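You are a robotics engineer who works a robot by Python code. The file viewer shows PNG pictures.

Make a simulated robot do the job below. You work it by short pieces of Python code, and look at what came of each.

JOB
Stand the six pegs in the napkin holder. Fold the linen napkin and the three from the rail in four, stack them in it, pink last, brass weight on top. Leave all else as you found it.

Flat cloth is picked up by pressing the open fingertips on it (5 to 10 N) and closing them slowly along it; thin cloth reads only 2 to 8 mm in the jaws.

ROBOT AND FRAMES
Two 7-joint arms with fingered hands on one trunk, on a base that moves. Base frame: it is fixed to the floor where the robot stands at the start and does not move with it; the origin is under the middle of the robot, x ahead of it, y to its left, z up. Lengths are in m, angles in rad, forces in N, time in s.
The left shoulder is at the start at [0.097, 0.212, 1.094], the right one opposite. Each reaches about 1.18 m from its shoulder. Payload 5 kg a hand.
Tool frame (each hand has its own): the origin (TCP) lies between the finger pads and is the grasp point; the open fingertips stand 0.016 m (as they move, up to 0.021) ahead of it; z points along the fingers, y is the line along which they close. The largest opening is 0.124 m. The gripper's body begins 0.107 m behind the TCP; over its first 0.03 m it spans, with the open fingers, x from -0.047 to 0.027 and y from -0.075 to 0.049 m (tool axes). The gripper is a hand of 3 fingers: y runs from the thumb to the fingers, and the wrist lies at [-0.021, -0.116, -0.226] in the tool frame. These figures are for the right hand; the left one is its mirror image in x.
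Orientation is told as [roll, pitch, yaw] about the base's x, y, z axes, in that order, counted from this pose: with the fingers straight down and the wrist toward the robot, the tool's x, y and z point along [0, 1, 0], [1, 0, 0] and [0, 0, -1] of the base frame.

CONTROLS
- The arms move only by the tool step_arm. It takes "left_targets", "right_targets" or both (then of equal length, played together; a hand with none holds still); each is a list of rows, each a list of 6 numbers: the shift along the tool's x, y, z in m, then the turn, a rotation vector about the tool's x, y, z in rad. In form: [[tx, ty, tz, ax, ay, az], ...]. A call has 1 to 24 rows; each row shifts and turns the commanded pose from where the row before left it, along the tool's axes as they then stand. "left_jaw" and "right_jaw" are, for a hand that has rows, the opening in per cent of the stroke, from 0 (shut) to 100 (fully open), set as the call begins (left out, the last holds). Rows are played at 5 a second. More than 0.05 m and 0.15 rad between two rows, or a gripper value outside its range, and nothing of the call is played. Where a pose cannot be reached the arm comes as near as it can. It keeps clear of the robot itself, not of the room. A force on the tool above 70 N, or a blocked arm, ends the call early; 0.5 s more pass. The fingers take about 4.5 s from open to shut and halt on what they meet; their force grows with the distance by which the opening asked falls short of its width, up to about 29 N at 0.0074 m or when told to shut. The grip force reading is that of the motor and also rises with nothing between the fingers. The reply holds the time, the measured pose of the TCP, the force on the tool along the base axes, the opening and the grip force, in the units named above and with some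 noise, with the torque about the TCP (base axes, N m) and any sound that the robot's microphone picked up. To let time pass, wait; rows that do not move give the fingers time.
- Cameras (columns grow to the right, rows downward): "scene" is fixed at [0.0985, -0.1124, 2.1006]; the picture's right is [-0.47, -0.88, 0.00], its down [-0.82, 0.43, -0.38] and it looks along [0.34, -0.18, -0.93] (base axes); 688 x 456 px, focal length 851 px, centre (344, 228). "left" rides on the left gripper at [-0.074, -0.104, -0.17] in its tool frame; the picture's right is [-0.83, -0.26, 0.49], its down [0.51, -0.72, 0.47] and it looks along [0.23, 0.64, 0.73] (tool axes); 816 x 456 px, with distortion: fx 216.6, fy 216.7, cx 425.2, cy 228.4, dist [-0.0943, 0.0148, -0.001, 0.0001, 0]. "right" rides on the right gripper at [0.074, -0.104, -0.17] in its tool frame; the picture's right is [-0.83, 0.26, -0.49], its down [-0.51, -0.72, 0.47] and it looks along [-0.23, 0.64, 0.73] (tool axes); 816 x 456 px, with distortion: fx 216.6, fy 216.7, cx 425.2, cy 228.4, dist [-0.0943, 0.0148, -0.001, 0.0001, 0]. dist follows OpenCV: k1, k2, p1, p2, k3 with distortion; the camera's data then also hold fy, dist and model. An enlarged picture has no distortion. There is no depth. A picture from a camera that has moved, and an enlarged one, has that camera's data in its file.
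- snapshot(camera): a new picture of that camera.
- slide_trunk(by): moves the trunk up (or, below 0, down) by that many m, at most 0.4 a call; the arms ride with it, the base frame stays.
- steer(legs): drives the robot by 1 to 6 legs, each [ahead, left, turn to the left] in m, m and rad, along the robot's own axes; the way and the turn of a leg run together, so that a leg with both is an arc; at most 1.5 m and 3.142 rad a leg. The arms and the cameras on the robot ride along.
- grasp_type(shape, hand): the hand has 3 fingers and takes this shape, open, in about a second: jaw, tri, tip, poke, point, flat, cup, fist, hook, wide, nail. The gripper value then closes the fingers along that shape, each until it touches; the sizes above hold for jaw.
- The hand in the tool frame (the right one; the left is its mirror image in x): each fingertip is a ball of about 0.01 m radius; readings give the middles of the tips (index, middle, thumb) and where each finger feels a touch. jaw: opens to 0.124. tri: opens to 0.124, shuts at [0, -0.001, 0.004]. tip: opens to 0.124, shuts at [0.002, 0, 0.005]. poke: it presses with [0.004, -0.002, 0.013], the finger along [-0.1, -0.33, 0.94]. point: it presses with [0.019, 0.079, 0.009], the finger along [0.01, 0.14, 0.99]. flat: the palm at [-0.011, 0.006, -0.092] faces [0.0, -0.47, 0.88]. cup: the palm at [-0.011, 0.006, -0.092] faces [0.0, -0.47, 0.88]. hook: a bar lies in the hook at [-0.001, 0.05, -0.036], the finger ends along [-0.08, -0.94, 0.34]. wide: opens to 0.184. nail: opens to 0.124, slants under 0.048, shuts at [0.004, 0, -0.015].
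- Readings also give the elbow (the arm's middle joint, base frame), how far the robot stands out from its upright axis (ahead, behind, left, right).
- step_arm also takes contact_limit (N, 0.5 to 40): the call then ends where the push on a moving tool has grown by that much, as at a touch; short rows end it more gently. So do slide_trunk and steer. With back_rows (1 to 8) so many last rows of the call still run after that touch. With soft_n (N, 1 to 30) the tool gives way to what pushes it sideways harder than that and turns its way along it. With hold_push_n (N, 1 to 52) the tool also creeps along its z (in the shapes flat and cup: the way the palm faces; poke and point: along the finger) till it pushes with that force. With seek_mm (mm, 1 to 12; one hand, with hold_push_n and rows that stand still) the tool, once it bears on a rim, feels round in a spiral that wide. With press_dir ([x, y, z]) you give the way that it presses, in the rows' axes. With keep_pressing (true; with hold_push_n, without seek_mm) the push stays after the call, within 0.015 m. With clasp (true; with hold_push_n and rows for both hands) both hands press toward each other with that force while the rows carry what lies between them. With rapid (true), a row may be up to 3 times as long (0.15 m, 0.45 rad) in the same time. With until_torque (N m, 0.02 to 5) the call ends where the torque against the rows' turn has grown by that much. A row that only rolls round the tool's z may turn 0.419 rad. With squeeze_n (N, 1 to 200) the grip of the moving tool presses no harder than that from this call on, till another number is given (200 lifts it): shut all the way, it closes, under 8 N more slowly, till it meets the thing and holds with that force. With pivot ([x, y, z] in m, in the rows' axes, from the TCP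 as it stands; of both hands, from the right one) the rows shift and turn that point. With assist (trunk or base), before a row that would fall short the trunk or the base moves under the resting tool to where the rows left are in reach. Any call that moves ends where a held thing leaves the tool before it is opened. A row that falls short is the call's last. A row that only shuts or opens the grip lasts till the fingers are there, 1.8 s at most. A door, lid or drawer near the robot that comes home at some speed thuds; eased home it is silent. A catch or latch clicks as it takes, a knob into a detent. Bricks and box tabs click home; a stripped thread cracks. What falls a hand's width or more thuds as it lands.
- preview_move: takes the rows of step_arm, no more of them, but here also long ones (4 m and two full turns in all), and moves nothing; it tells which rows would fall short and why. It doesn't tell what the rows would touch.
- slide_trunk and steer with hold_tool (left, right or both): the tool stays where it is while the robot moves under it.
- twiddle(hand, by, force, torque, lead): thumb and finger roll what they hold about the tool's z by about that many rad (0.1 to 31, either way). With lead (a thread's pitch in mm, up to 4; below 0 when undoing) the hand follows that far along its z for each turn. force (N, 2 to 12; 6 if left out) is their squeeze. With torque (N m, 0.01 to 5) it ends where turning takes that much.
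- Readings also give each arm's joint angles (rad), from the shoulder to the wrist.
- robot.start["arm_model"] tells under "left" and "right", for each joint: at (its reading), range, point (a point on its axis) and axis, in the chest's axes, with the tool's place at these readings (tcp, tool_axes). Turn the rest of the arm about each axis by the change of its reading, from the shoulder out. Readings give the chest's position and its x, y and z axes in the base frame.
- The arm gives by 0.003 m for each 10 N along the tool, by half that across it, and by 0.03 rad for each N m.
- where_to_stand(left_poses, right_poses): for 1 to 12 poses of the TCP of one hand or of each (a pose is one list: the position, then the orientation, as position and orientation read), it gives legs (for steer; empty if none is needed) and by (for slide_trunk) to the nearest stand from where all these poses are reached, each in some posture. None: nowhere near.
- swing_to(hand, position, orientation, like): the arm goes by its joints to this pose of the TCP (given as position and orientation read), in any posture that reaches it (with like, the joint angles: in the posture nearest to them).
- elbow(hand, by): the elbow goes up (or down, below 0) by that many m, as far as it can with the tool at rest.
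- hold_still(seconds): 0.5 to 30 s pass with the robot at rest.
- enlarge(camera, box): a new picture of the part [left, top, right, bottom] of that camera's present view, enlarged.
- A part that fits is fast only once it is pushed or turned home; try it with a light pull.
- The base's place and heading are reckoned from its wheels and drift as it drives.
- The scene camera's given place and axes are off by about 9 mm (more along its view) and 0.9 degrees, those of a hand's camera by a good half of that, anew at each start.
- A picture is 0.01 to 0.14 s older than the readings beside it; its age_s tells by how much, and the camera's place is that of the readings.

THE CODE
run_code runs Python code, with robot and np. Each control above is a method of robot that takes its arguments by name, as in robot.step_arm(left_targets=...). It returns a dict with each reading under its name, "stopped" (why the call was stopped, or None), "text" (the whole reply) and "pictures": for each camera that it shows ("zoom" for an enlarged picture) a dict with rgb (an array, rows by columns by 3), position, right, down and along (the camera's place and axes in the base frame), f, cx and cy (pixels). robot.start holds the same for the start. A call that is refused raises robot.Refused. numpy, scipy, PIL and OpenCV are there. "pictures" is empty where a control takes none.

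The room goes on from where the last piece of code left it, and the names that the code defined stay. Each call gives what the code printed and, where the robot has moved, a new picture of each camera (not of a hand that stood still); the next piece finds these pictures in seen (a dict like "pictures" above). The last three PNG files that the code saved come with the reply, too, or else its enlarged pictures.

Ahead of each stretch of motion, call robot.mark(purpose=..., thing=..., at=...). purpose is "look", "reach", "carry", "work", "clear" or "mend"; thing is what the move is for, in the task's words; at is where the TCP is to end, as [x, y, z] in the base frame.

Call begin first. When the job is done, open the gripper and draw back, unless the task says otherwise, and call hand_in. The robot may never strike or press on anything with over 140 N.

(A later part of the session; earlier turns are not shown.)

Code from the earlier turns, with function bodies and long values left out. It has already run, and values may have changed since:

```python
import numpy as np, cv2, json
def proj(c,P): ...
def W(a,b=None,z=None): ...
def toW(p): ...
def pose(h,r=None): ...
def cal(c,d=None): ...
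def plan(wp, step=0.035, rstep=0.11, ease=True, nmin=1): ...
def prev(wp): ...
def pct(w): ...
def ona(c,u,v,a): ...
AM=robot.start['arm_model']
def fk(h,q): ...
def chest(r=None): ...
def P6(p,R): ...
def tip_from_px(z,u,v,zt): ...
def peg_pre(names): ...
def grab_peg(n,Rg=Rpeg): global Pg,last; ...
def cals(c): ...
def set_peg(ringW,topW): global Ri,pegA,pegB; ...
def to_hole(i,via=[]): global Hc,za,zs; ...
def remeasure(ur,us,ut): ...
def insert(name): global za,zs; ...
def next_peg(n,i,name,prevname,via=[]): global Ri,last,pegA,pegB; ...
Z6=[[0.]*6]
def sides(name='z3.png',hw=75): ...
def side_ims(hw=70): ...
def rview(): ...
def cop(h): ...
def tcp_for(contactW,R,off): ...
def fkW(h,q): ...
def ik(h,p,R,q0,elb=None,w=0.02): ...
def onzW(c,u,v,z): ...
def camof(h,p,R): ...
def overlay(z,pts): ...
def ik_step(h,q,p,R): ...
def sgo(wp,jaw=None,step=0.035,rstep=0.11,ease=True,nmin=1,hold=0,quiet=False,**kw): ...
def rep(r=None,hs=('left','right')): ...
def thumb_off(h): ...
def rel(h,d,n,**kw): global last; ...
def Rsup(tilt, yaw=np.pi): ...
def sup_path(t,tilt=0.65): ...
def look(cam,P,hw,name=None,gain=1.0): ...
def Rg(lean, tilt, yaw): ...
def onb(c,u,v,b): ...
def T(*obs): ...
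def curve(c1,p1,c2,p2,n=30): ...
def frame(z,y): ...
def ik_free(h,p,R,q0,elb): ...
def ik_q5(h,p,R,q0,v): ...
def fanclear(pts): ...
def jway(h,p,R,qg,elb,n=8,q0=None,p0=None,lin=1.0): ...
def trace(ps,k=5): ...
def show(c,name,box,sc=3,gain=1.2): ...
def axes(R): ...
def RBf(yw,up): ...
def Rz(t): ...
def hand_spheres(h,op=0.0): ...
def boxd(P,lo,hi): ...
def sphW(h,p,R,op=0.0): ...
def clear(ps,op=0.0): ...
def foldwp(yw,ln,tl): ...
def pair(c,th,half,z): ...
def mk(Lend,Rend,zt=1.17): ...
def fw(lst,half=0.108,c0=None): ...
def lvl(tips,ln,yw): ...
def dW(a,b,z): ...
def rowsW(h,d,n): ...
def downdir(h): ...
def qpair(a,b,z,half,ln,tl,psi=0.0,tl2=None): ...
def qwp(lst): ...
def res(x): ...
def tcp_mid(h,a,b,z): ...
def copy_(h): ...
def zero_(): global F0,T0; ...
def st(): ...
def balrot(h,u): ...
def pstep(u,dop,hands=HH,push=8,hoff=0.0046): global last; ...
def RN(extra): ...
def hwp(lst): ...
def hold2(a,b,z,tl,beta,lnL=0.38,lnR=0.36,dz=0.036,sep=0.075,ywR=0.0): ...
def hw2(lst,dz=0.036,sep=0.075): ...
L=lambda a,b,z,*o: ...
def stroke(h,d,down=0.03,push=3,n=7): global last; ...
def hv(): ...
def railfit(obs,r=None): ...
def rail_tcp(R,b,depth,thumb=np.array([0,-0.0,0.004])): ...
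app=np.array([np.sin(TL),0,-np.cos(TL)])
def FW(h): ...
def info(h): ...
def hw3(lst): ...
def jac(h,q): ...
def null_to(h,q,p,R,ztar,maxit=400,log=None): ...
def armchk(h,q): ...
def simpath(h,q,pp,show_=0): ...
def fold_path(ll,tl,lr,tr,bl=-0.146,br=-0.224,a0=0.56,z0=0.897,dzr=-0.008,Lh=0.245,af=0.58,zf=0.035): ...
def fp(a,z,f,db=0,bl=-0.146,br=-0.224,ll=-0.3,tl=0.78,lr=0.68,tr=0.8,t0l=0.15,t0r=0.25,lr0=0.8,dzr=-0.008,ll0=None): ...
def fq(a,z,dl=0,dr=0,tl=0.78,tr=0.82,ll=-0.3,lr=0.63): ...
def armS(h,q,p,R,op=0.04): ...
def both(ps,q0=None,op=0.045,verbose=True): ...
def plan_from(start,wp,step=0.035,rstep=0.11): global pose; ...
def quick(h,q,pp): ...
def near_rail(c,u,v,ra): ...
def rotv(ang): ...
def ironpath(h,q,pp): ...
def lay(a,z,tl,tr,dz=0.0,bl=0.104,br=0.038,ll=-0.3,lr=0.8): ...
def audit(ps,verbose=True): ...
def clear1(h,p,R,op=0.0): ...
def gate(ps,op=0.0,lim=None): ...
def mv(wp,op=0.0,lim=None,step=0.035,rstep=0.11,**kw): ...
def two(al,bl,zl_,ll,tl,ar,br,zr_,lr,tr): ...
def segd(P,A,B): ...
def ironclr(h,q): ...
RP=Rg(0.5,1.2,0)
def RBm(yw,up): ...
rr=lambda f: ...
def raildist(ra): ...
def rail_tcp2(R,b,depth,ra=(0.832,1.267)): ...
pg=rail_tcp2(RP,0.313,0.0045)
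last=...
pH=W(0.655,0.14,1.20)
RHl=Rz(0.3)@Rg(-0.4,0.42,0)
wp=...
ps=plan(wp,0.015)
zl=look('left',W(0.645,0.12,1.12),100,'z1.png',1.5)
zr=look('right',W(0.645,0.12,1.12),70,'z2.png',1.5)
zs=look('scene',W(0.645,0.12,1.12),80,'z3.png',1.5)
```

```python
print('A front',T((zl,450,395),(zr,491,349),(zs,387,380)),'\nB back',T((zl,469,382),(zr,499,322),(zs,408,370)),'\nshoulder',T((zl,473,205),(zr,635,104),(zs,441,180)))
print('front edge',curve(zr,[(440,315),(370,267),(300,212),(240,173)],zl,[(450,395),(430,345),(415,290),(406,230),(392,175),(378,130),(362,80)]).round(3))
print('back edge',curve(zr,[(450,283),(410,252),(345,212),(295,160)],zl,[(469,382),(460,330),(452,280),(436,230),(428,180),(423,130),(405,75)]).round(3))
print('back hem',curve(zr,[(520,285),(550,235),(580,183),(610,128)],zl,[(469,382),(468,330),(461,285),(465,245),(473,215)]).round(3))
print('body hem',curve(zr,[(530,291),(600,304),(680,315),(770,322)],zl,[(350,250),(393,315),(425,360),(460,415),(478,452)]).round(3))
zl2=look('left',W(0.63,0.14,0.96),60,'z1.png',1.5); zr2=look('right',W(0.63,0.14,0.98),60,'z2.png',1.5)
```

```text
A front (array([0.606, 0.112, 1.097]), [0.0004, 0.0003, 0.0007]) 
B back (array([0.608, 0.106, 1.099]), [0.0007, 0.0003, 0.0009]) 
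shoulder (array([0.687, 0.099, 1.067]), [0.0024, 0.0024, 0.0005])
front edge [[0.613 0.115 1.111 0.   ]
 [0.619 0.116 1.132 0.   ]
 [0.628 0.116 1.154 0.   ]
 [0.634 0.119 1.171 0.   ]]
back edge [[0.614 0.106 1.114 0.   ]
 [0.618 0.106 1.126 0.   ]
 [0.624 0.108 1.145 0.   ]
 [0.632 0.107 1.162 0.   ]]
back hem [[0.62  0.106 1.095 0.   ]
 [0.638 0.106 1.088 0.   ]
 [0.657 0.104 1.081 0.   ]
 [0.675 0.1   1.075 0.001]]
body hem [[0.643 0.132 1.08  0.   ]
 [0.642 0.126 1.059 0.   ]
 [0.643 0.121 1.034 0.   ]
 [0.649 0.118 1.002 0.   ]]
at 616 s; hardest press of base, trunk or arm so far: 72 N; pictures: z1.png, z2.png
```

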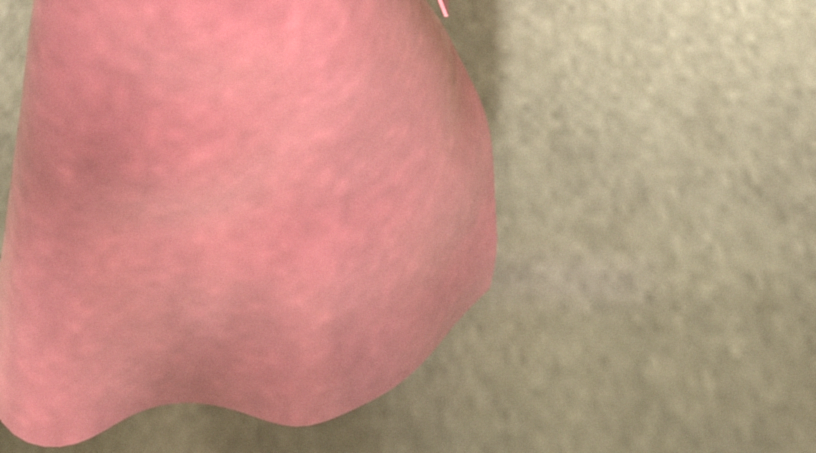

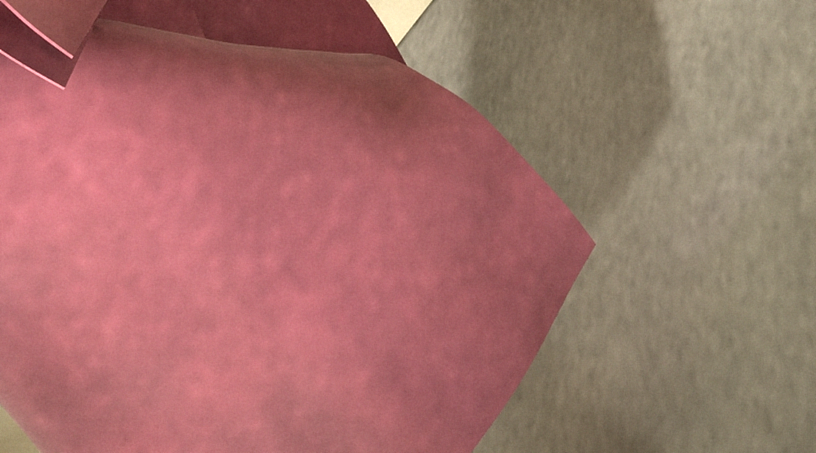

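```python
RGm=RBm(1.42,0.0); zg=np.array([np.sin(1.42),np.cos(1.42),0]); pgW=np.array([0.631,0.108,1.113])
wp={'right':[(W(0.56,0.02,1.115),RBm(1.1,-0.02)),(W(*(pgW-0.075*zg+[0,-0.01,0])),RBm(1.38,0)),(W(*(pgW-0.045*zg)),RGm)]}
full={'right':wp['right']+[(W(*pgW),RGm)]}
gate(plan(full,0.015,0.06),0.036); both(plan(full),op=0.036); print(prev(full)['text'][:60])
robot.mark(purpose='reach',thing='pink napkin',at=W(*pgW).tolist())
mv(wp,0.06,step=0.02,rstep=0.08,jaw={'right':pct(0.036)},hold=1); st(); print(np.round(last['right_joint angles'],2))
zl=look('left',W(0.62,0.11,1.115),60,'z1.png',1.5)
zr=look('right',W(0.63,0.11,1.12),65,'z2.png',1.5)
zs=look('scene',W(0.615,0.11,1.115),45,'z3.png',1.5)
```

```text
clear right peg 0.122 wall 0.176 wt 0.153 iron 0.111 board 0.163 rail 0.225 cab 0.240 back 0.289
arms apart 0.059
audit right fan 0.348 cab 0.233 limit -0.58 elbow end [-0.    0.39  1.09] q [-0.1  -0.98  0.03  2.22 -0.15 -0.07  0.83]
audit right iron 0.131 (now 0.428) board 0.134
  right fan 0.362 board 0.134 cab 0.310 lim -0.58 |q6| 0.07 dq -0.20 elb [-0.    0.39  1.09] q [-0.1  -0.98  0.03  2.22 -0.17 -0.07  0.85]
  arms apart 0.051@9 of 10
every row is in reach
right fingertips at the last pose, as now bent (base frame): [[0.617, -0.189, 1.121], [0.617, -0.189, 1.097], [0.636, -0.108, 1.113]]
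every row is in reach
right fingertips at the last pose, as 
clear right peg 0.122 wall 0.176 wt 0.153 iron 0.144 board 0.172 rail 0.237 cab 0.255 back 0.307
arms apart 0.071
audit right fan 0.348 cab 0.247 limit -0.55 elbow end [-0.05  0.39  1.09] q [-0.26 -0.95 -0.07  2.31 -0.12 -0.06  0.84]
audit right iron 0.161 (now 0.428) board 0.149
r W [0.586 0.102 1.113] rpy [ 1.573 -0.004 -1.419] F [-0.1  0.2  0. ] Tb -0.01 open 0.034 g 0.0 elb [ 0.03 -0.05  0.88] t 621.7
   r [0.586 0.102 1.113] [-0.6 -0.1  0.2] [0.138 0.211] open 0.0340 g 0.0 |   l [0.654 0.141 1.2  ] [-0.  -0.2 -0.1] [-0.122 -0.53 ] open 0.0000 g 29.0 |None
[ 0.12  0.14 -0.59  2.31 -1.25 -1.22  2.52]
at 623 s; hardest press of base, trunk or arm so far: 72 N; pictures: scene, right, z1.png, z2.png, z3.png
```

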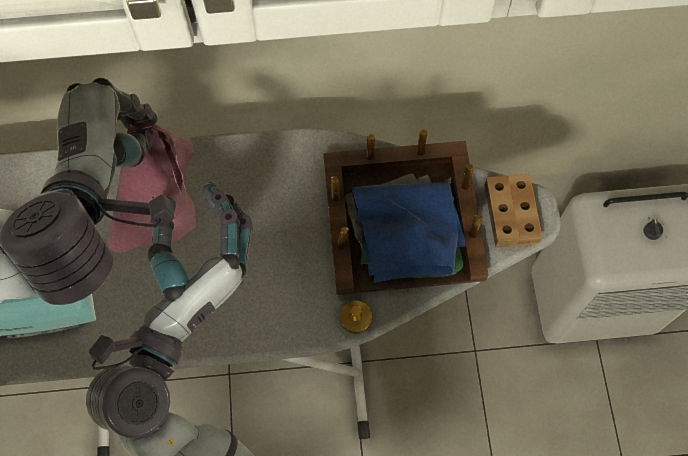

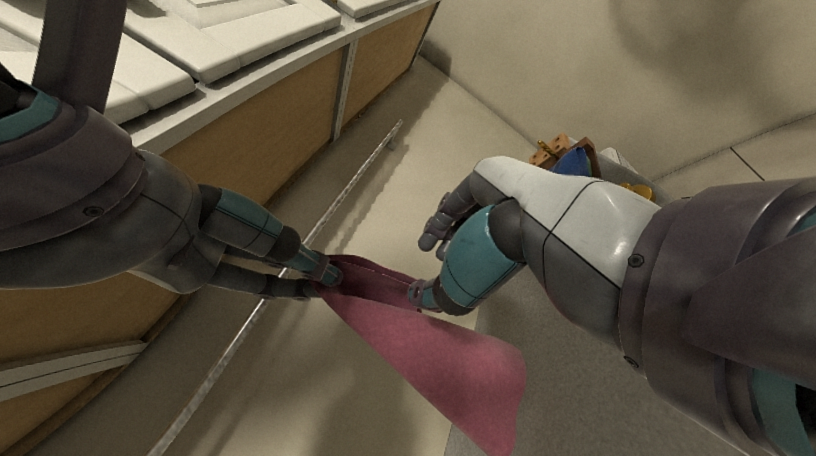

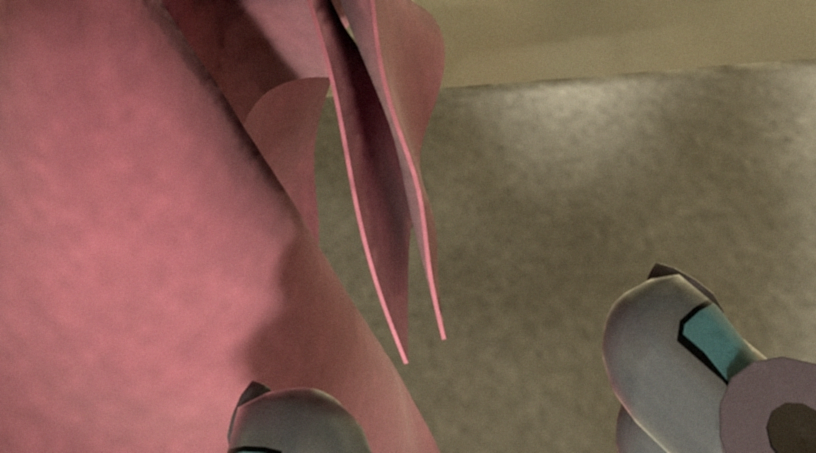

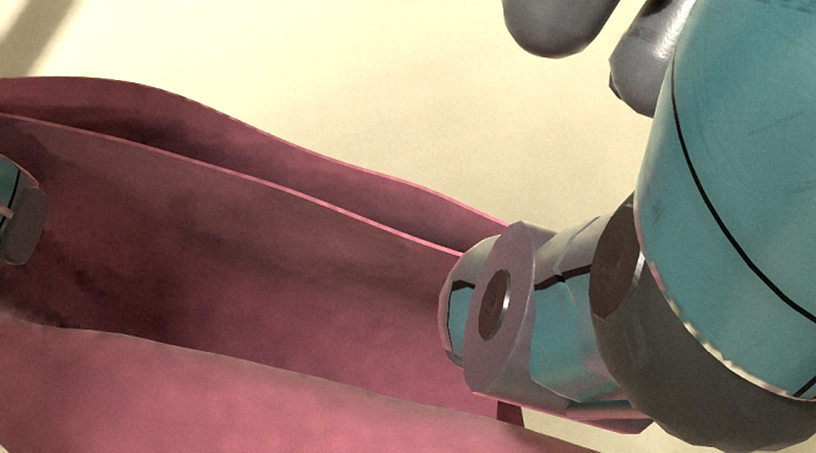

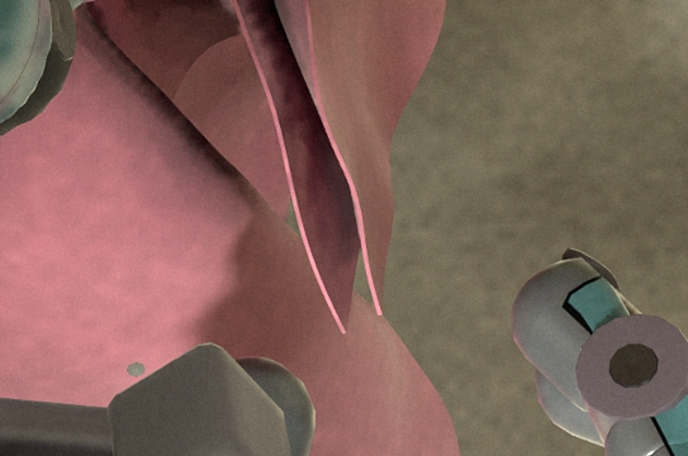

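```python
pr_,Rr_=pose('right'); tips=[pr_+Rr_@np.array(t) for t in last['right_fingertips']]
print([toW(t).round(3).tolist() for t in tips]); print('left cam',[proj(cal(zl),t).round().tolist() for t in tips]); print('scene',[proj(cal(zs),t).round().tolist() for t in tips])
print('index seen',T((zl,668,340),(zs,567,313)),'A',T((zl,406,362),(zs,344,332)),'B',T((zl,444,339),(zs,381,315)))
mv({'right':[(W(0.630,0.107,1.113),RGm)]},0.036,step=0.008,hold=1); st()
zl=look('left',W(0.62,0.11,1.115),60,'z1.png',1.5)
zr=look('right',W(0.63,0.11,1.12),65,'z2.png',1.5)
zs=look('scene',W(0.615,0.11,1.115),45,'z3.png',1.5)
```

```text
[[0.595, 0.076, 1.121], [0.596, 0.075, 1.098], [0.586, 0.13, 1.113]]
left cam [[649.0, 354.0], [657.0, 430.0], [278.0, 454.0]]
scene [[546.0, 311.0], [568.0, 362.0], [223.0, 401.0]]
index seen (array([0.595, 0.072, 1.121]), [0.0012, 0.0012]) A (array([0.598, 0.11 , 1.113]), [0.0004, 0.0004]) B (array([0.6  , 0.104, 1.114]), [0.0007, 0.0007])
clear right peg 0.178 wall 0.214 wt 0.221 iron 0.112 board 0.163 rail 0.226 cab 0.241 back 0.290
arms apart 0.060
audit right fan 0.425 cab 0.233 limit 0.21 elbow end [ 0.07 -0.04  0.88] q [ 0.2   0.11 -0.56  2.23 -1.21 -1.2   2.51]
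audit right iron 0.132 (now 0.161) board 0.115
r W [0.63  0.106 1.113] rpy [ 1.576  0.005 -1.419] F [0.3 0.4 0.2] Tb 0.03 open 0.034 g 0.2 elb [ 0.1  -0.08  0.89] t 625.2
   r [0.63  0.106 1.113] [-0.3  0.1  0.4] [-0.046  0.133] open 0.0340 g 0.2 |   l [0.654 0.141 1.199] [ 0.3 -0.1 -0.2] [-0.007 -0.188] open 0.0000 g 29.2 |None
at 626 s; hardest press of base, trunk or arm so far: 72 N; pictures: scene, right, z1.png, z2.png, z3.png
```

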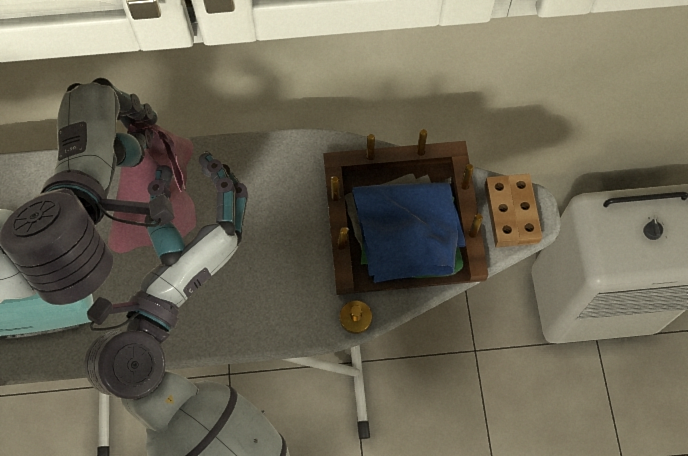

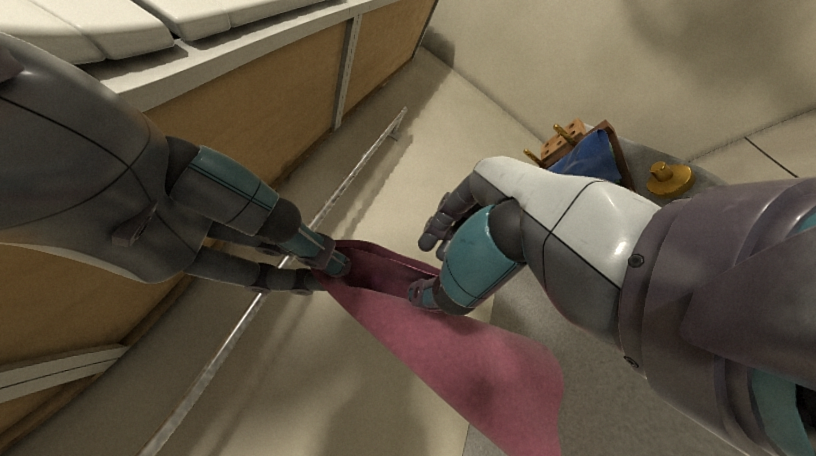

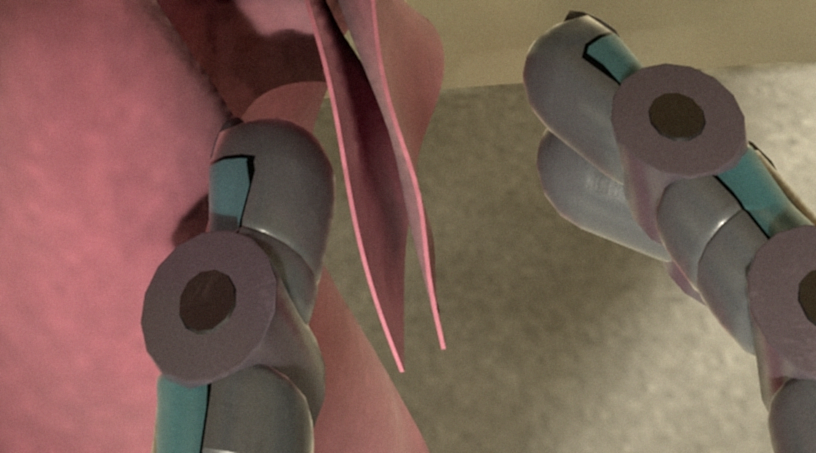

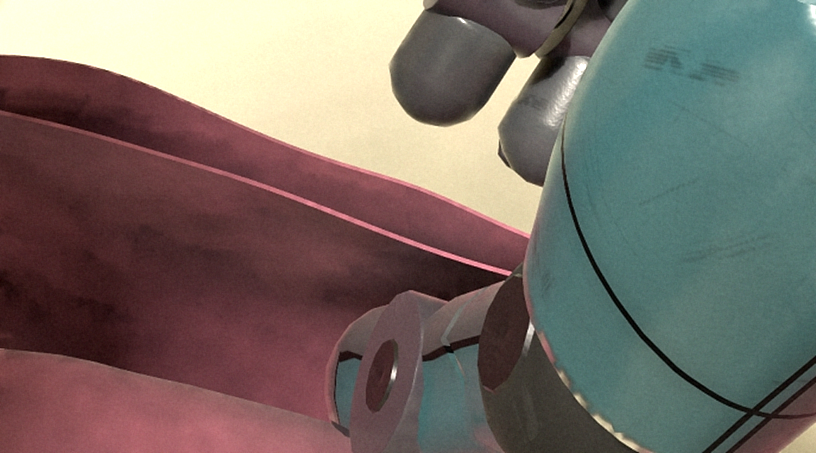

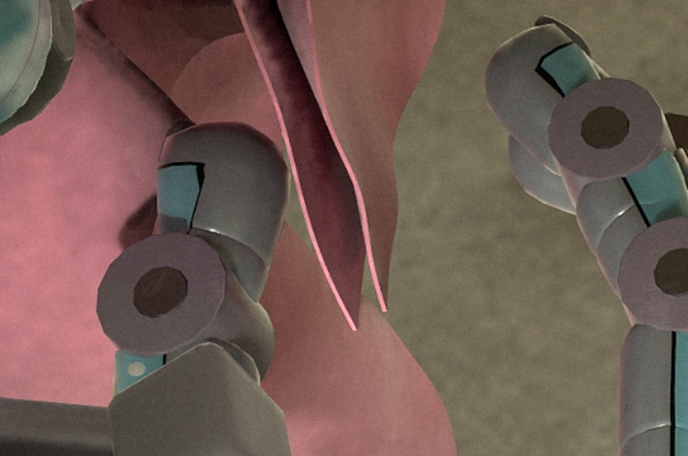

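```python
E=curve(zr,[(200,165),(300,202),(400,238),(500,270)],zl,[(402,371),(380,310),(360,245),(343,160),(330,80),(310,0)]); print(E.round(3))
pr_,Rr_=pose('right'); print('in tool frame',[(Rr_.T@(W(*e[:3])-pr_)).round(3).tolist() for e in E])
for P_ in [(0.606,0.112,1.097),(0.598,0.11,1.113)]: print(P_,proj(cal(zr),W(*P_)).round(),proj(cal(zl),W(*P_)).round())
# corner A = end of the fitted edge line, on the left camera's ray
d=E[-1,:3]-E[-3,:3]; d/=np.linalg.norm(d); cand=[E[-1,:3]+t*d for t in np.arange(0,0.04,0.001)]
A_=min(cand,key=lambda p:abs(proj(cal(zl),W(*p))[1]-371)); print('A',A_.round(3),(Rr_.T@(W(*A_)-pr_)).round(3))
```

```text
[[0.631 0.118 1.154 0.   ]
 [0.628 0.117 1.138 0.   ]
 [0.622 0.117 1.123 0.   ]
 [0.616 0.116 1.109 0.   ]]
in tool frame [[0.041, -0.012, 0.003], [0.025, -0.011, -0.0], [0.01, -0.012, -0.007], [-0.004, -0.012, -0.013]]
(0.606, 0.112, 1.097) [605. 268.] [405. 369.]
(0.598, 0.11, 1.113) [549. 194.] [409. 369.]
A [0.609 0.116 1.091] [-0.022 -0.013 -0.02 ]
at 626 s; hardest press of base, trunk or arm so far: 72 N; pictures: none, as the robot has not moved
```

```python
robot.mark(purpose='work',thing='pink napkin',at=W(0.636,0.110,1.113).tolist())
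mv({'right':[(W(0.636,0.110,1.113),RGm)]},0.0,nmin=4,jaw={'right':0},hold=7,squeeze_n=200); st(); print(last['right_fingertips'])
zl=look('left',W(0.625,0.11,1.115),60,'z1.png',1.5)
zr=look('right',W(0.63,0.11,1.125),65,'z2.png',1.5)
wp={'right':[(W(0.632,0.092,1.128),Rz(-0.95)@Rg(1.2,0.08,0)),(W(0.622,0.068,1.158),Rz(-0.42)@Rg(0.75,0.15,0)),(W(0.61,0.05,1.186),Rg(0.35,0.2,0))],
    'left':[(W(0.645,0.143,1.198),Rz(0.2)@Rg(-0.55,0.35,0)),(W(0.628,0.145,1.192),Rz(0.1)@Rg(-0.72,0.27,0)),(W(0.61,0.14,1.184),Rg(-0.85,0.22,0))]}
ps=plan(wp,0.02,0.09); both(ps,op=0); print([round(float(np.linalg.norm(a[0]-b[0])),3) for a,b in zip(ps['left'],ps['right'])])
try: gate(ps,0)
except Exception as e: print('FAIL',e)
```

```text
clear right peg 0.182 wall 0.219 wt 0.224 iron 0.107 board 0.162 rail 0.223 cab 0.237 back 0.287
arms apart 0.057
audit right fan 0.397 cab 0.230 limit 0.30 elbow end [ 0.11 -0.08  0.89] q [ 0.28  0.2  -0.64  2.21 -1.17 -1.32  2.56]
audit right iron 0.128 (now 0.132) board 0.104
r W [0.636 0.11  1.113] rpy [ 1.564 -0.001 -1.419] F [0.3 0.7 0.2] Tb -0.02 open 0.0 g 28.9 elb [ 0.11 -0.08  0.89] t 628.1
   r [0.636 0.11  1.113] [-0.2  0.3  0.4] [0.085 0.069] open 0.0000 g 28.9 |   l [0.654 0.141 1.199] [ 0.3 -0.2 -0.6] [-0.001 -0.066] open 0.0000 g 29.1 |None
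[[0.0088, 0.0043, 0.0042], [-0.0157, 0.004, 0.0048], [-0.001, -0.0118, 0.0035]]
  right fan 0.100 board 0.110 cab 0.088 lim 0.04 |q6| 1.28 dq -0.13 elb [ 0.26 -0.39  1.17] q [ 0.95  1.   -0.58  2.38  0.83 -1.34  1.15]
  left fan 0.749 board 0.185 cab 0.104 lim 0.19 |q6| 0.96 dq -0.04 elb [0.35 0.73 1.16] q [ 1.18  0.78 -1.07  2.31  0.5  -0.96  1.72]
  arms apart 0.040@8 of 21
[0.093, 0.091, 0.09, 0.089, 0.089, 0.088, 0.088, 0.086, 0.085, 0.084, 0.083, 0.083, 0.083, 0.084, 0.084, 0.084, 0.085, 0.086, 0.087, 0.089, 0.09]
clear right peg 0.181 wall 0.220 wt 0.225 iron 0.118 board 0.169 rail 0.179 cab 0.040 back 0.285
clear left peg 0.300 wall 0.339 wt 0.364 iron 0.194 board 0.285 rail 0.150 cab 0.035 back 0.258
arms apart 0.040
audit right fan 0.100 cab 0.064 limit 0.04 elbow end [ 0.26 -0.39  1.17] q [ 0.95  1.   -0.58  2.38  0.83 -1.34  1.15]
audit left fan 0.708 cab 0.062 limit 0.19 elbow end [0.35 0.73 1.16] q [ 1.18  0.78 -1.07  2.31  0.5  -0.96  1.72]
audit right iron 0.139 (now 0.129) board 0.110
audit left iron 0.132 (now 0.132) board 0.185
at 629 s; hardest press of base, trunk or arm so far: 72 N; pictures: scene, right, z1.png, z2.png
```

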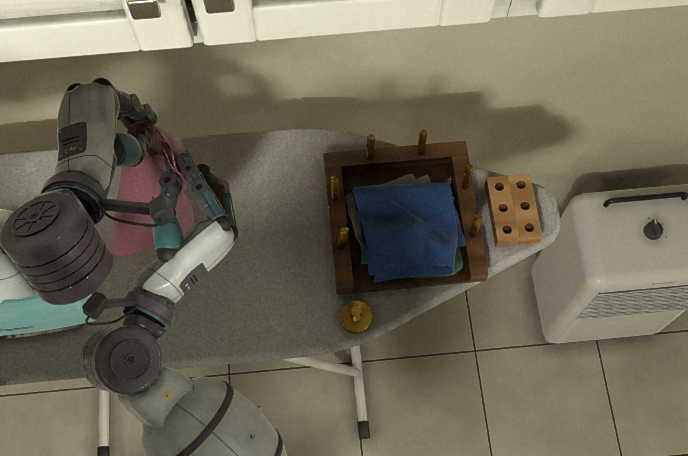

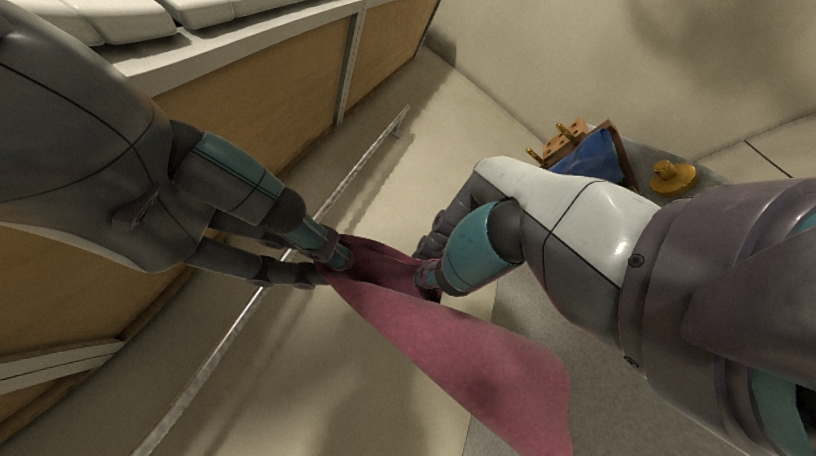

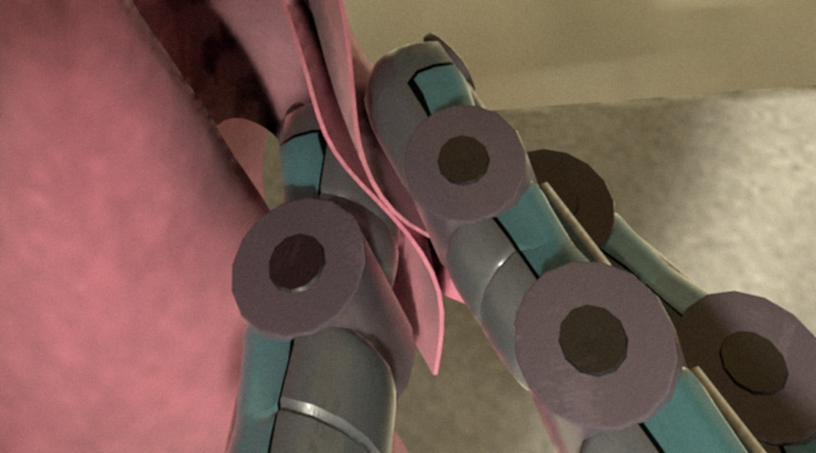

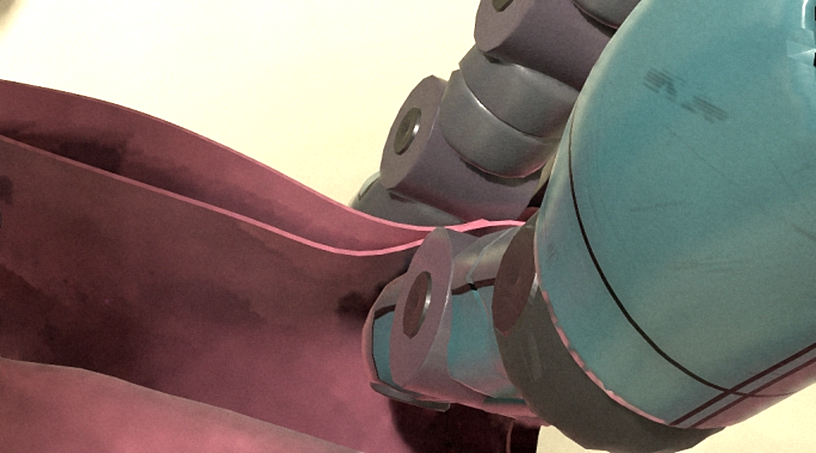

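```python
robot.mark(purpose='work',thing='pink napkin',at=W(0.61,0.05,1.186).tolist())
mv(wp,0,step=0.02,rstep=0.09,hold=3); st(); print(np.round(last['left_joint angles'],2),np.round(last['right_joint angles'],2))
zl=look('left',W(0.60,0.095,1.03),100,'z1.png',1.3)
zr=look('right',W(0.60,0.095,1.03),85,'z2.png',1.3)
zs=look('scene',W(0.61,0.095,1.08),90,'z3.png',1.4)
```

```text
clear right peg 0.181 wall 0.220 wt 0.225 iron 0.115 board 0.167 rail 0.179 cab 0.040 back 0.285
clear left peg 0.300 wall 0.339 wt 0.364 iron 0.194 board 0.285 rail 0.149 cab 0.035 back 0.258
arms apart 0.040
audit right fan 0.099 cab 0.064 limit 0.04 elbow end [ 0.26 -0.39  1.17] q [ 0.95  1.   -0.58  2.38  0.83 -1.34  1.15]
audit left fan 0.707 cab 0.062 limit 0.19 elbow end [0.35 0.73 1.16] q [ 1.18  0.78 -1.07  2.31  0.5  -0.96  1.72]
audit right iron 0.136 (now 0.129) board 0.108
audit left iron 0.132 (now 0.132) board 0.185
r W [0.61  0.05  1.186] rpy [ 0.351 -0.204 -0.   ] F [ 0.1  4.4 -1. ] Tb -0.08 open 0.0 g 28.5 elb [ 0.26 -0.39  1.17] t 633.6
l W [0.609 0.139 1.185] rpy [-0.852 -0.22  -0.002] F [-0.2 -4.   0.7] Tb -0.02 open 0.0 g 28.8 elb [0.35 0.73 1.16] t 633.6
   r [0.61  0.05  1.186] [-0.4  4.1 -0.8] [-0.118  0.002] open 0.0000 g 28.5 |   l [0.61  0.139 1.185] [-0.3 -4.3  0.8] [0.014 0.191] open 0.0000 g 28.8 |None
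[ 1.17  0.77 -1.06  2.31  0.5  -0.97  1.72] [ 0.95  1.   -0.58  2.38  0.82 -1.34  1.15]
at 634 s; hardest press of base, trunk or arm so far: 72 N; pictures: scene, right, left, z1.png, z2.png, z3.png
```

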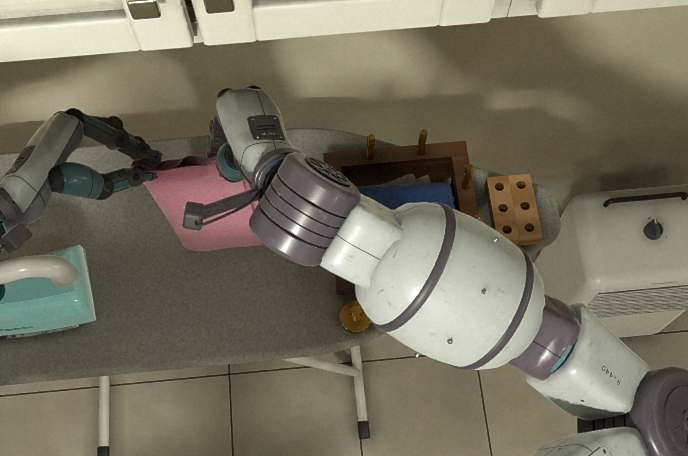

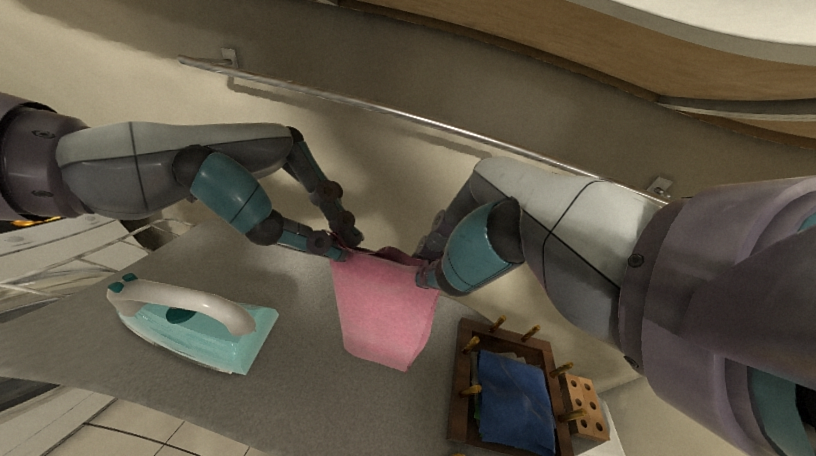

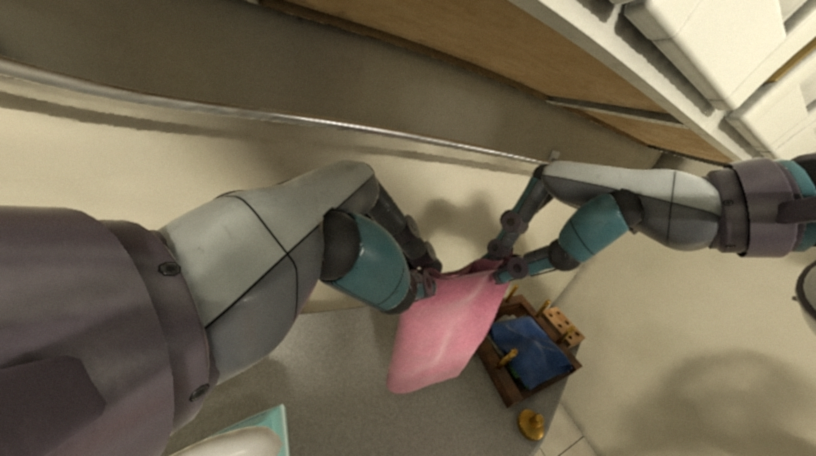

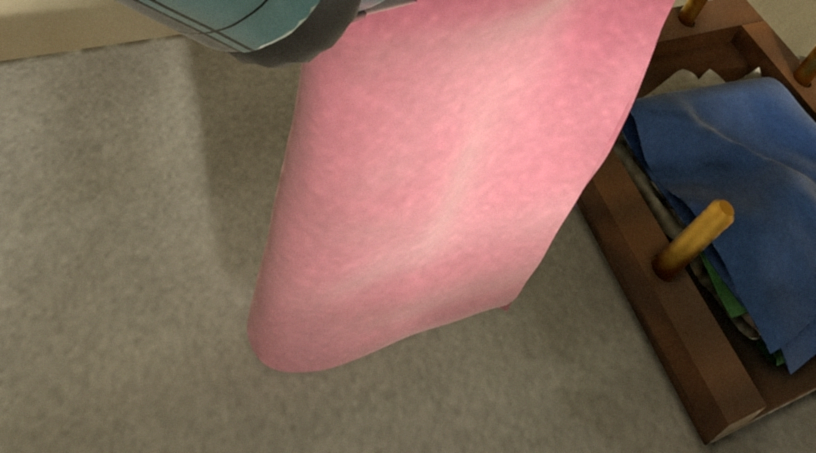

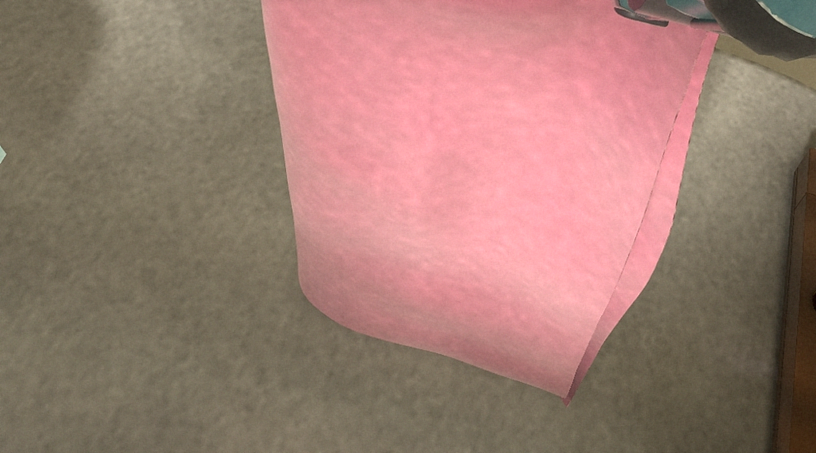

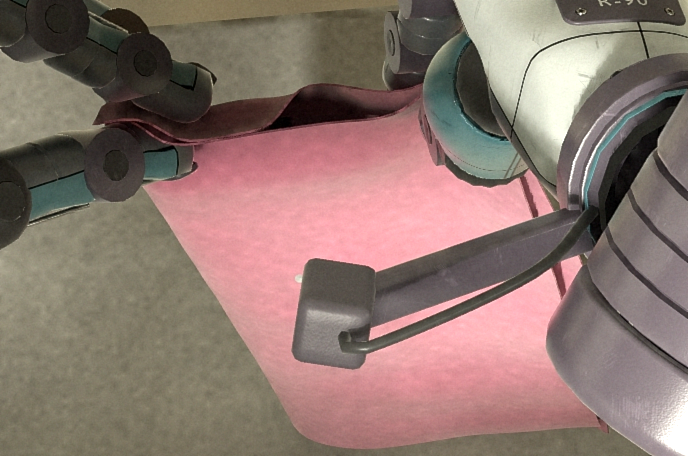

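```python
print('corner',T((zl,513,302),(zr,567,398),(zs,598,426)),'back',T((zl,506,308),(zr,568,405),(zs,608,433)))
print(curve(zl,[(420,333),(350,361),(295,372),(260,360),(248,325)],zr,[(567,398),(500,375),(440,354),(380,338),(335,322),(305,296),(298,270),(295,220)]).round(3))
def pk(a,z,f,db=0,bl=-0.146,br=-0.233,da=0): return two(a+da,bl+db,z,-0.85+0.22*f,0.22+0.58*f,a-da,br+db,z,0.35,0.2+0.6*f)
Pk=[pk(0.56,1.205,0,0.2),pk(0.553,1.205,0,0.04),pk(0.565,1.172,0),pk(0.60,1.14,0),pk(0.69,1.045,0.1),pk(0.66,1.015,0.4),pk(0.625,0.992,0.7),pk(0.592,0.958,1)]
ps=plan(hw3(Pk),0.02); clear(ps)
ql=np.array(last['left_joint angles']); qr=np.array(last['right_joint angles'])
for ez in (1.05,1.0,0.96):
    lg=[]; q1=null_to('right',qr,*pose('right'),ez,log=lg); print('right',ez,q1.round(2),'fan on way %.3f'%min(armchk('right',x)[0] for x in lg),simpath('right',q1,ps['right'])[1])
for ez in (1.32,1.26,1.16,1.0,0.95,0.91):
    lg=[ql]; q1=null_to('left',ql,*pose('left'),ez,log=lg); print('left',ez,q1.round(2),'iron',ironpath('left',q1,ps['left'])[:2],simpath('left',q1,ps['left'])[1])
```

```text
corner (array([0.586, 0.023, 0.945]), [0.001, 0.0027, 0.0023]) back (array([0.588, 0.021, 0.931]), [0.0012, 0.0028, 0.0025])
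[[0.57  0.092 0.998 0.   ]
 [0.577 0.112 0.97  0.001]
 [0.596 0.119 0.911 0.   ]
 [0.597 0.139 0.934 0.   ]
 [0.604 0.145 0.952 0.   ]]
clear left peg 0.022@30 wall 0.037@32 wt 0.043@32 iron 0.199@0 board 0.061@32 rail 0.157@24 cab 0.074@4 back 0.209@25 n 33
clear right peg 0.027@32 wall 0.045@32 wt 0.129@32 iron 0.277@0 board 0.061@32 rail 0.146@24 cab 0.037@2 back 0.214@25 n 33
hands apart 0.046@32
right 1.05 [ 0.74  0.69 -0.25  2.38  0.74 -1.6   0.89] fan on way 0.104 fan 0.092 board 0.075 cab 0.093 lim 0.07 |q6| 0.61 dq -0.20 elb [-0.06 -0.21  0.94] q [-0.11  0.42  0.48  1.98  1.54 -0.61 -0.73]
right 1.0 [ 0.69  0.49 -0.13  2.38  0.66 -1.73  0.73] fan on way 0.104 fan 0.159 board 0.075 cab 0.093 lim 0.07 |q6| 0.85 dq -0.16 elb [-0.01 -0.13  0.9 ] q [ 0.02  0.22  0.6   1.98  1.42 -0.85 -0.76]
right 0.96 [ 0.68  0.25 -0.    2.38  0.53 -1.87  0.51] fan on way 0.104 fan 0.230 board 0.073 cab 0.093 lim 0.04 |q6| 1.08 dq -0.13 elb [ 0.05 -0.05  0.88] q [ 0.16  0.05  0.75  1.98  1.31 -1.08 -0.82]
left 1.32 [ 1.7   0.85 -1.65  2.31  0.34 -0.8   2.19] iron (np.float64(0.031), 31) fan 0.547 board 0.041 cab 0.033 lim 0.15 |q6| 0.82 dq -0.11 elb [0.47 0.42 1.14] q [ 1.33  0.06 -1.96  1.74 -0.58 -1.36  2.29]
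left 1.26 [ 1.5   0.85 -1.43  2.31  0.42 -0.85  2.01] iron (np.float64(0.013), 31) fan 0.547 board 0.041 cab 0.100 lim 0.15 |q6| 0.88 dq -0.12 elb [0.44 0.44 1.08] q [ 1.18  0.1  -1.8   1.74 -0.68 -1.26  2.14]
left 1.16 [ 1.18  0.78 -1.08  2.31  0.5  -0.96  1.73] iron (np.float64(0.011), 25) fan 0.547 board 0.023 cab 0.113 lim 0.15 |q6| 0.90 dq -0.13 elb [0.36 0.45 1.  ] q [ 0.93  0.13 -1.53  1.74 -0.8  -1.07  1.92]
left 1.0 [ 0.76  0.45 -0.57  2.31  0.55 -1.22  1.24] iron (np.float64(0.025), 25) fan 0.547 board 0.032 cab 0.113 lim 0.15 |q6| 0.72 dq -0.16 elb [0.2 0.4 0.9] q [ 0.51  0.02 -1.1   1.74 -0.92 -0.72  1.54]
left 0.95 [ 0.65  0.26 -0.42  2.31  0.53 -1.34  1.03] iron (np.float64(0.039), 25) fan 0.547 board 0.038 cab 0.113 lim 0.15 |q6| 0.55 dq -0.17 elb [0.13 0.35 0.89] q [ 0.35 -0.08 -0.92  1.74 -0.91 -0.55  1.33]
left 0.91 [ 0.54 -0.08 -0.22  2.31  0.45 -1.52  0.69] iron (np.float64(0.09), 25) fan 0.547 board 0.041 cab 0.113 lim 0.05 |q6| 0.34 dq -0.13 elb [0.05 0.27 0.9 ] q [ 0.15 -0.27 -0.71  1.74 -0.71 -0.34  0.86]
at 634 s; hardest press of base, trunk or arm so far: 72 N; pictures: none, as the robot has not moved
```

```python
def arc(h,q,p,R,lo_=0.86,hi_=1.36):
    l1=[];l2=[]; null_to(h,q,p,R,lo_,log=l1); null_to(h,q,p,R,hi_,log=l2); return l1[::-1]+[q]+l2
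def pk2(a,z,ll,tl,tr,db=0,bl=-0.146,br=-0.233,lr=0.35): return two(a,bl+db,z,ll,tl,a,br+db,z,lr,tr)
for l1,l2,t2 in [(-0.8,-0.63,0.8),(-0.65,-0.5,0.75),(-0.55,-0.42,0.7)]:
    Pk=[pk2(0.56,1.205,-0.8,0.22,0.2,0.2),pk2(0.553,1.205,-0.75,0.2,0.2,0.04),pk2(0.565,1.172,(l1-0.75)/2,0.2,0.2),pk2(0.60,1.14,l1,0.2,0.2),pk2(0.69,1.045,l1,0.22,0.25),pk2(0.66,1.015,l1*0.65+l2*0.35,0.38,0.42),pk2(0.625,0.992,l1*0.3+l2*0.7,0.58,0.62),pk2(0.592,0.958,l2,t2,0.8)]
    wp=hw3(Pk); print(l1,l2,t2)
    q=ql
    for k,(p,R) in enumerate(wp['left']):
        for pp,RR_ in plan_from({'left':wp['left'][k-1] if k else pose('left')},{'left':[(p,R)]},0.03)['left']: q=ik_step('left',q,pp,RR_)
        if k>=3:
            A_=arc('left',q,p,R); zz=np.array([toW(fkW('left',x)[2])[3][2] for x in A_]); cc=np.array([ironclr('left',x) for x in A_])
            print('  wp',k,'worst %.3f at elbow z %.2f'%(cc.min(),zz[cc.argmin()]),'| z:',[ '%.2f:%.3f'%(z_,np.interp(z_,np.sort(zz),cc[np.argsort(zz)])) for z_ in (0.9,0.95,1.0,1.1,1.15,1.2)])
```

```text
-0.8 -0.63 0.8
  wp 3 worst 0.013 at elbow z 1.08 | z: ['0.90:0.141', '0.95:0.119', '1.00:0.051', '1.10:0.015', '1.15:0.042', '1.20:0.085']
  wp 4 worst 0.012 at elbow z 1.08 | z: ['0.90:0.091', '0.95:0.060', '1.00:0.026', '1.10:0.014', '1.15:0.042', '1.20:0.072']
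  wp 5 worst 0.011 at elbow z 1.08 | z: ['0.90:0.108', '0.95:0.045', '1.00:0.027', '1.10:0.014', '1.15:0.037', '1.20:0.061']
  wp 6 worst 0.011 at elbow z 1.08 | z: ['0.90:0.136', '0.95:0.055', '1.00:0.030', '1.10:0.015', '1.15:0.034', '1.20:0.055']
  wp 7 worst 0.013 at elbow z 1.08 | z: ['0.90:0.127', '0.95:0.067', '1.00:0.035', '1.10:0.017', '1.15:0.034', '1.20:0.053']
-0.65 -0.5 0.75
  wp 3 worst 0.017 at elbow z 1.08 | z: ['0.90:0.157', '0.95:0.157', '1.00:0.059', '1.10:0.019', '1.15:0.044', '1.20:0.086']
  wp 4 worst 0.014 at elbow z 1.08 | z: ['0.90:0.104', '0.95:0.104', '1.00:0.039', '1.10:0.016', '1.15:0.043', '1.20:0.083']
  wp 5 worst 0.013 at elbow z 1.08 | z: ['0.90:0.125', '0.95:0.063', '1.00:0.036', '1.10:0.016', '1.15:0.044', '1.20:0.072']
  wp 6 worst 0.013 at elbow z 1.08 | z: ['0.90:0.153', '0.95:0.065', '1.00:0.038', '1.10:0.017', '1.15:0.045', '1.20:0.067']
  wp 7 worst 0.015 at elbow z 1.08 | z: ['0.90:0.147', '0.95:0.075', '1.00:0.042', '1.10:0.019', '1.15:0.044', '1.20:0.069']
-0.55 -0.42 0.7
  wp 3 worst 0.021 at elbow z 1.09 | z: ['0.90:0.151', '0.95:0.151', '1.00:0.069', '1.10:0.023', '1.15:0.046', '1.20:0.088']
  wp 4 worst 0.017 at elbow z 1.09 | z: ['0.90:0.116', '0.95:0.116', '1.00:0.046', '1.10:0.019', '1.15:0.045', '1.20:0.087']
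  wp 5 worst 0.015 at elbow z 1.08 | z: ['0.90:0.133', '0.95:0.080', '1.00:0.042', '1.10:0.018', '1.15:0.045', '1.20:0.079']
  wp 6 worst 0.015 at elbow z 1.08 | z: ['0.90:0.162', '0.95:0.073', '1.00:0.044', '1.10:0.018', '1.15:0.046', '1.20:0.075']
  wp 7 worst 0.017 at elbow z 1.08 | z: ['0.90:0.168', '0.95:0.081', '1.00:0.048', '1.10:0.021', '1.15:0.049', '1.20:0.076']
at 634 s; hardest press of base, trunk or arm so far: 72 N; pictures: none, as the robot has not moved
```

```python
l1,l2,t2=-0.65,-0.52,0.78
Pk=[pk2(0.56,1.205,-0.8,0.22,0.2,0.2),pk2(0.553,1.205,-0.75,0.2,0.2,0.04),pk2(0.565,1.172,-0.7,0.2,0.2),pk2(0.60,1.14,l1,0.2,0.2),pk2(0.69,1.045,l1,0.22,0.25),pk2(0.66,1.015,l1*0.65+l2*0.35,0.38,0.42),pk2(0.625,0.992,l1*0.3+l2*0.7,0.58,0.62),pk2(0.592,0.958,l2,t2,0.8)]
ps=plan(hw3(Pk),0.02)
for ez in (1.32,1.28,1.0,0.96,0.93):
    lg=[ql]; q1=null_to('left',ql,*pose('left'),ez,log=lg); print('left',ez,'on way %.3f'%min(ironclr('left',x) for x in lg),q1.round(2),'iron',ironpath('left',q1,ps['left'])[:2],simpath('left',q1,ps['left'])[1])
```

```text
left 1.32 on way 0.136 [ 1.7   0.85 -1.65  2.31  0.34 -0.8   2.19] iron (np.float64(0.058), 32) fan 0.525 board 0.059 cab 0.009 lim 0.15 |q6| 0.83 dq -0.11 elb [0.49 0.38 1.18] q [ 1.45 -0.03 -2.05  1.74 -0.39 -1.5   2.31]
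left 1.28 on way 0.136 [ 1.56  0.85 -1.51  2.31  0.39 -0.83  2.07] iron (np.float64(0.041), 32) fan 0.525 board 0.059 cab 0.048 lim 0.15 |q6| 0.86 dq -0.12 elb [0.48 0.39 1.15] q [ 1.36  0.01 -1.96  1.74 -0.47 -1.45  2.2 ]
left 1.0 on way 0.082 [ 0.76  0.45 -0.57  2.31  0.55 -1.22  1.24] iron (np.float64(0.037), 25) fan 0.525 board 0.033 cab 0.113 lim 0.15 |q6| 1.00 dq -0.15 elb [0.28 0.41 0.94] q [ 0.69  0.05 -1.29  1.74 -0.84 -1.    1.6 ]
left 0.96 on way 0.081 [ 0.67  0.31 -0.46  2.31  0.54 -1.31  1.08] iron (np.float64(0.043), 25) fan 0.525 board 0.037 cab 0.113 lim 0.15 |q6| 0.90 dq -0.16 elb [0.23 0.39 0.91] q [ 0.58  0.01 -1.17  1.74 -0.89 -0.9   1.5 ]
left 0.93 on way 0.081 [ 0.6   0.12 -0.33  2.31  0.5  -1.42  0.89] iron (np.float64(0.063), 25) fan 0.526 board 0.052 cab 0.113 lim 0.15 |q6| 0.76 dq -0.16 elb [0.17 0.36 0.9 ] q [ 0.43 -0.07 -1.02  1.74 -0.92 -0.76  1.35]
at 634 s; hardest press of base, trunk or arm so far: 72 N; pictures: none, as the robot has not moved
```

```python
import inspect
st()
```

```text
   r [0.61  0.05  1.186] [-0.4  4.1 -0.8] [-0.118  0.002] open 0.0000 g 28.5 |   l [0.61  0.139 1.185] [-0.3 -4.3  0.8] [0.014 0.191] open 0.0000 g 28.8 |None
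at 634 s; hardest press of base, trunk or arm so far: 72 N; pictures: none, as the robot has not moved
```

```python
qL=np.array(last['left_joint angles']); qR=np.array(last['right_joint angles'])
lgL=[]; qL2=null_to('left',qL,*pose('left'),0.93,log=lgL)
lgR=[]; qR2=null_to('right',qR,*pose('right'),1.0,log=lgR)
print('L swing iron',min(ironclr('left',q) for q in lgL), np.min([armchk('left',q) for q in lgL],0), toW(fkW('left',qL2)[2])[3], qL2.round(2))
print('R swing',np.min([armchk('right',q) for q in lgR],0), toW(fkW('right',qR2)[2])[3], qR2.round(2))
Pk=[pk2(0.56,1.205,-0.8,.22,.2,db=.2),pk2(0.553,1.205,-0.75,.2,.2,db=.04),pk2(0.565,1.172,-0.7,.2,.2,db=.008),pk2(0.60,1.14,-0.65,.2,.2,db=.008),pk2(0.69,1.045,-0.65,.22,.25,db=.004),pk2(0.66,1.015,-0.6,.4,.4),pk2(0.625,0.992,-0.55,.6,.6),pk2(0.596,0.958,-0.52,.78,.8)]
wp=hw3(Pk); ps=plan(wp,0.015,0.06)
both(ps,{'left':qL2,'right':qR2},0.0); clear(ps,0.0)
print(ironpath('left',qL2,ps['left'])[:2])
print(np.array(AM['left']['range']).round(2))
```

```text
L swing iron 0.08050756696586758 [0.875 0.078 0.111 0.201 0.973] [0.255 0.467 0.928] [ 0.6   0.12 -0.33  2.31  0.5  -1.42  0.89]
R swing [0.104 0.098 0.089 0.13  1.348] [ 0.277 -0.224  0.997] [ 0.69  0.49 -0.13  2.38  0.66 -1.73  0.73]
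  left fan 0.527 board 0.051 cab 0.112 lim 0.15 |q6| 0.75 dq -0.11 elb [0.17 0.36 0.9 ] q [ 0.43 -0.07 -1.02  1.73 -0.92 -0.75  1.35]
  right fan 0.160 board 0.073 cab 0.092 lim 0.06 |q6| 0.85 dq -0.12 elb [-0.01 -0.13  0.9 ] q [ 0.03  0.22  0.6   1.97  1.41 -0.85 -0.76]
  arms apart 0.046@43 of 44
clear left peg 0.026@43 wall 0.041@43 wt 0.047@43 iron 0.199@0 board 0.061@43 rail 0.144@32 cab 0.068@17 back 0.209@32 n 44
clear right peg 0.028@43 wall 0.045@43 wt 0.130@43 iron 0.276@0 board 0.061@43 rail 0.142@32 cab 0.037@2 back 0.213@32 n 44
hands apart 0.046@43
(np.float64(0.062), 33)
[[-1.15  2.97]
 [-0.4   2.57]
 [-2.57  2.57]
 [ 0.03  2.51]
 [-2.86  2.86]
 [-2.01  2.01]
 [-3.    3.  ]]
at 634 s; hardest press of base, trunk or arm so far: 72 N; pictures: none, as the robot has not moved
```

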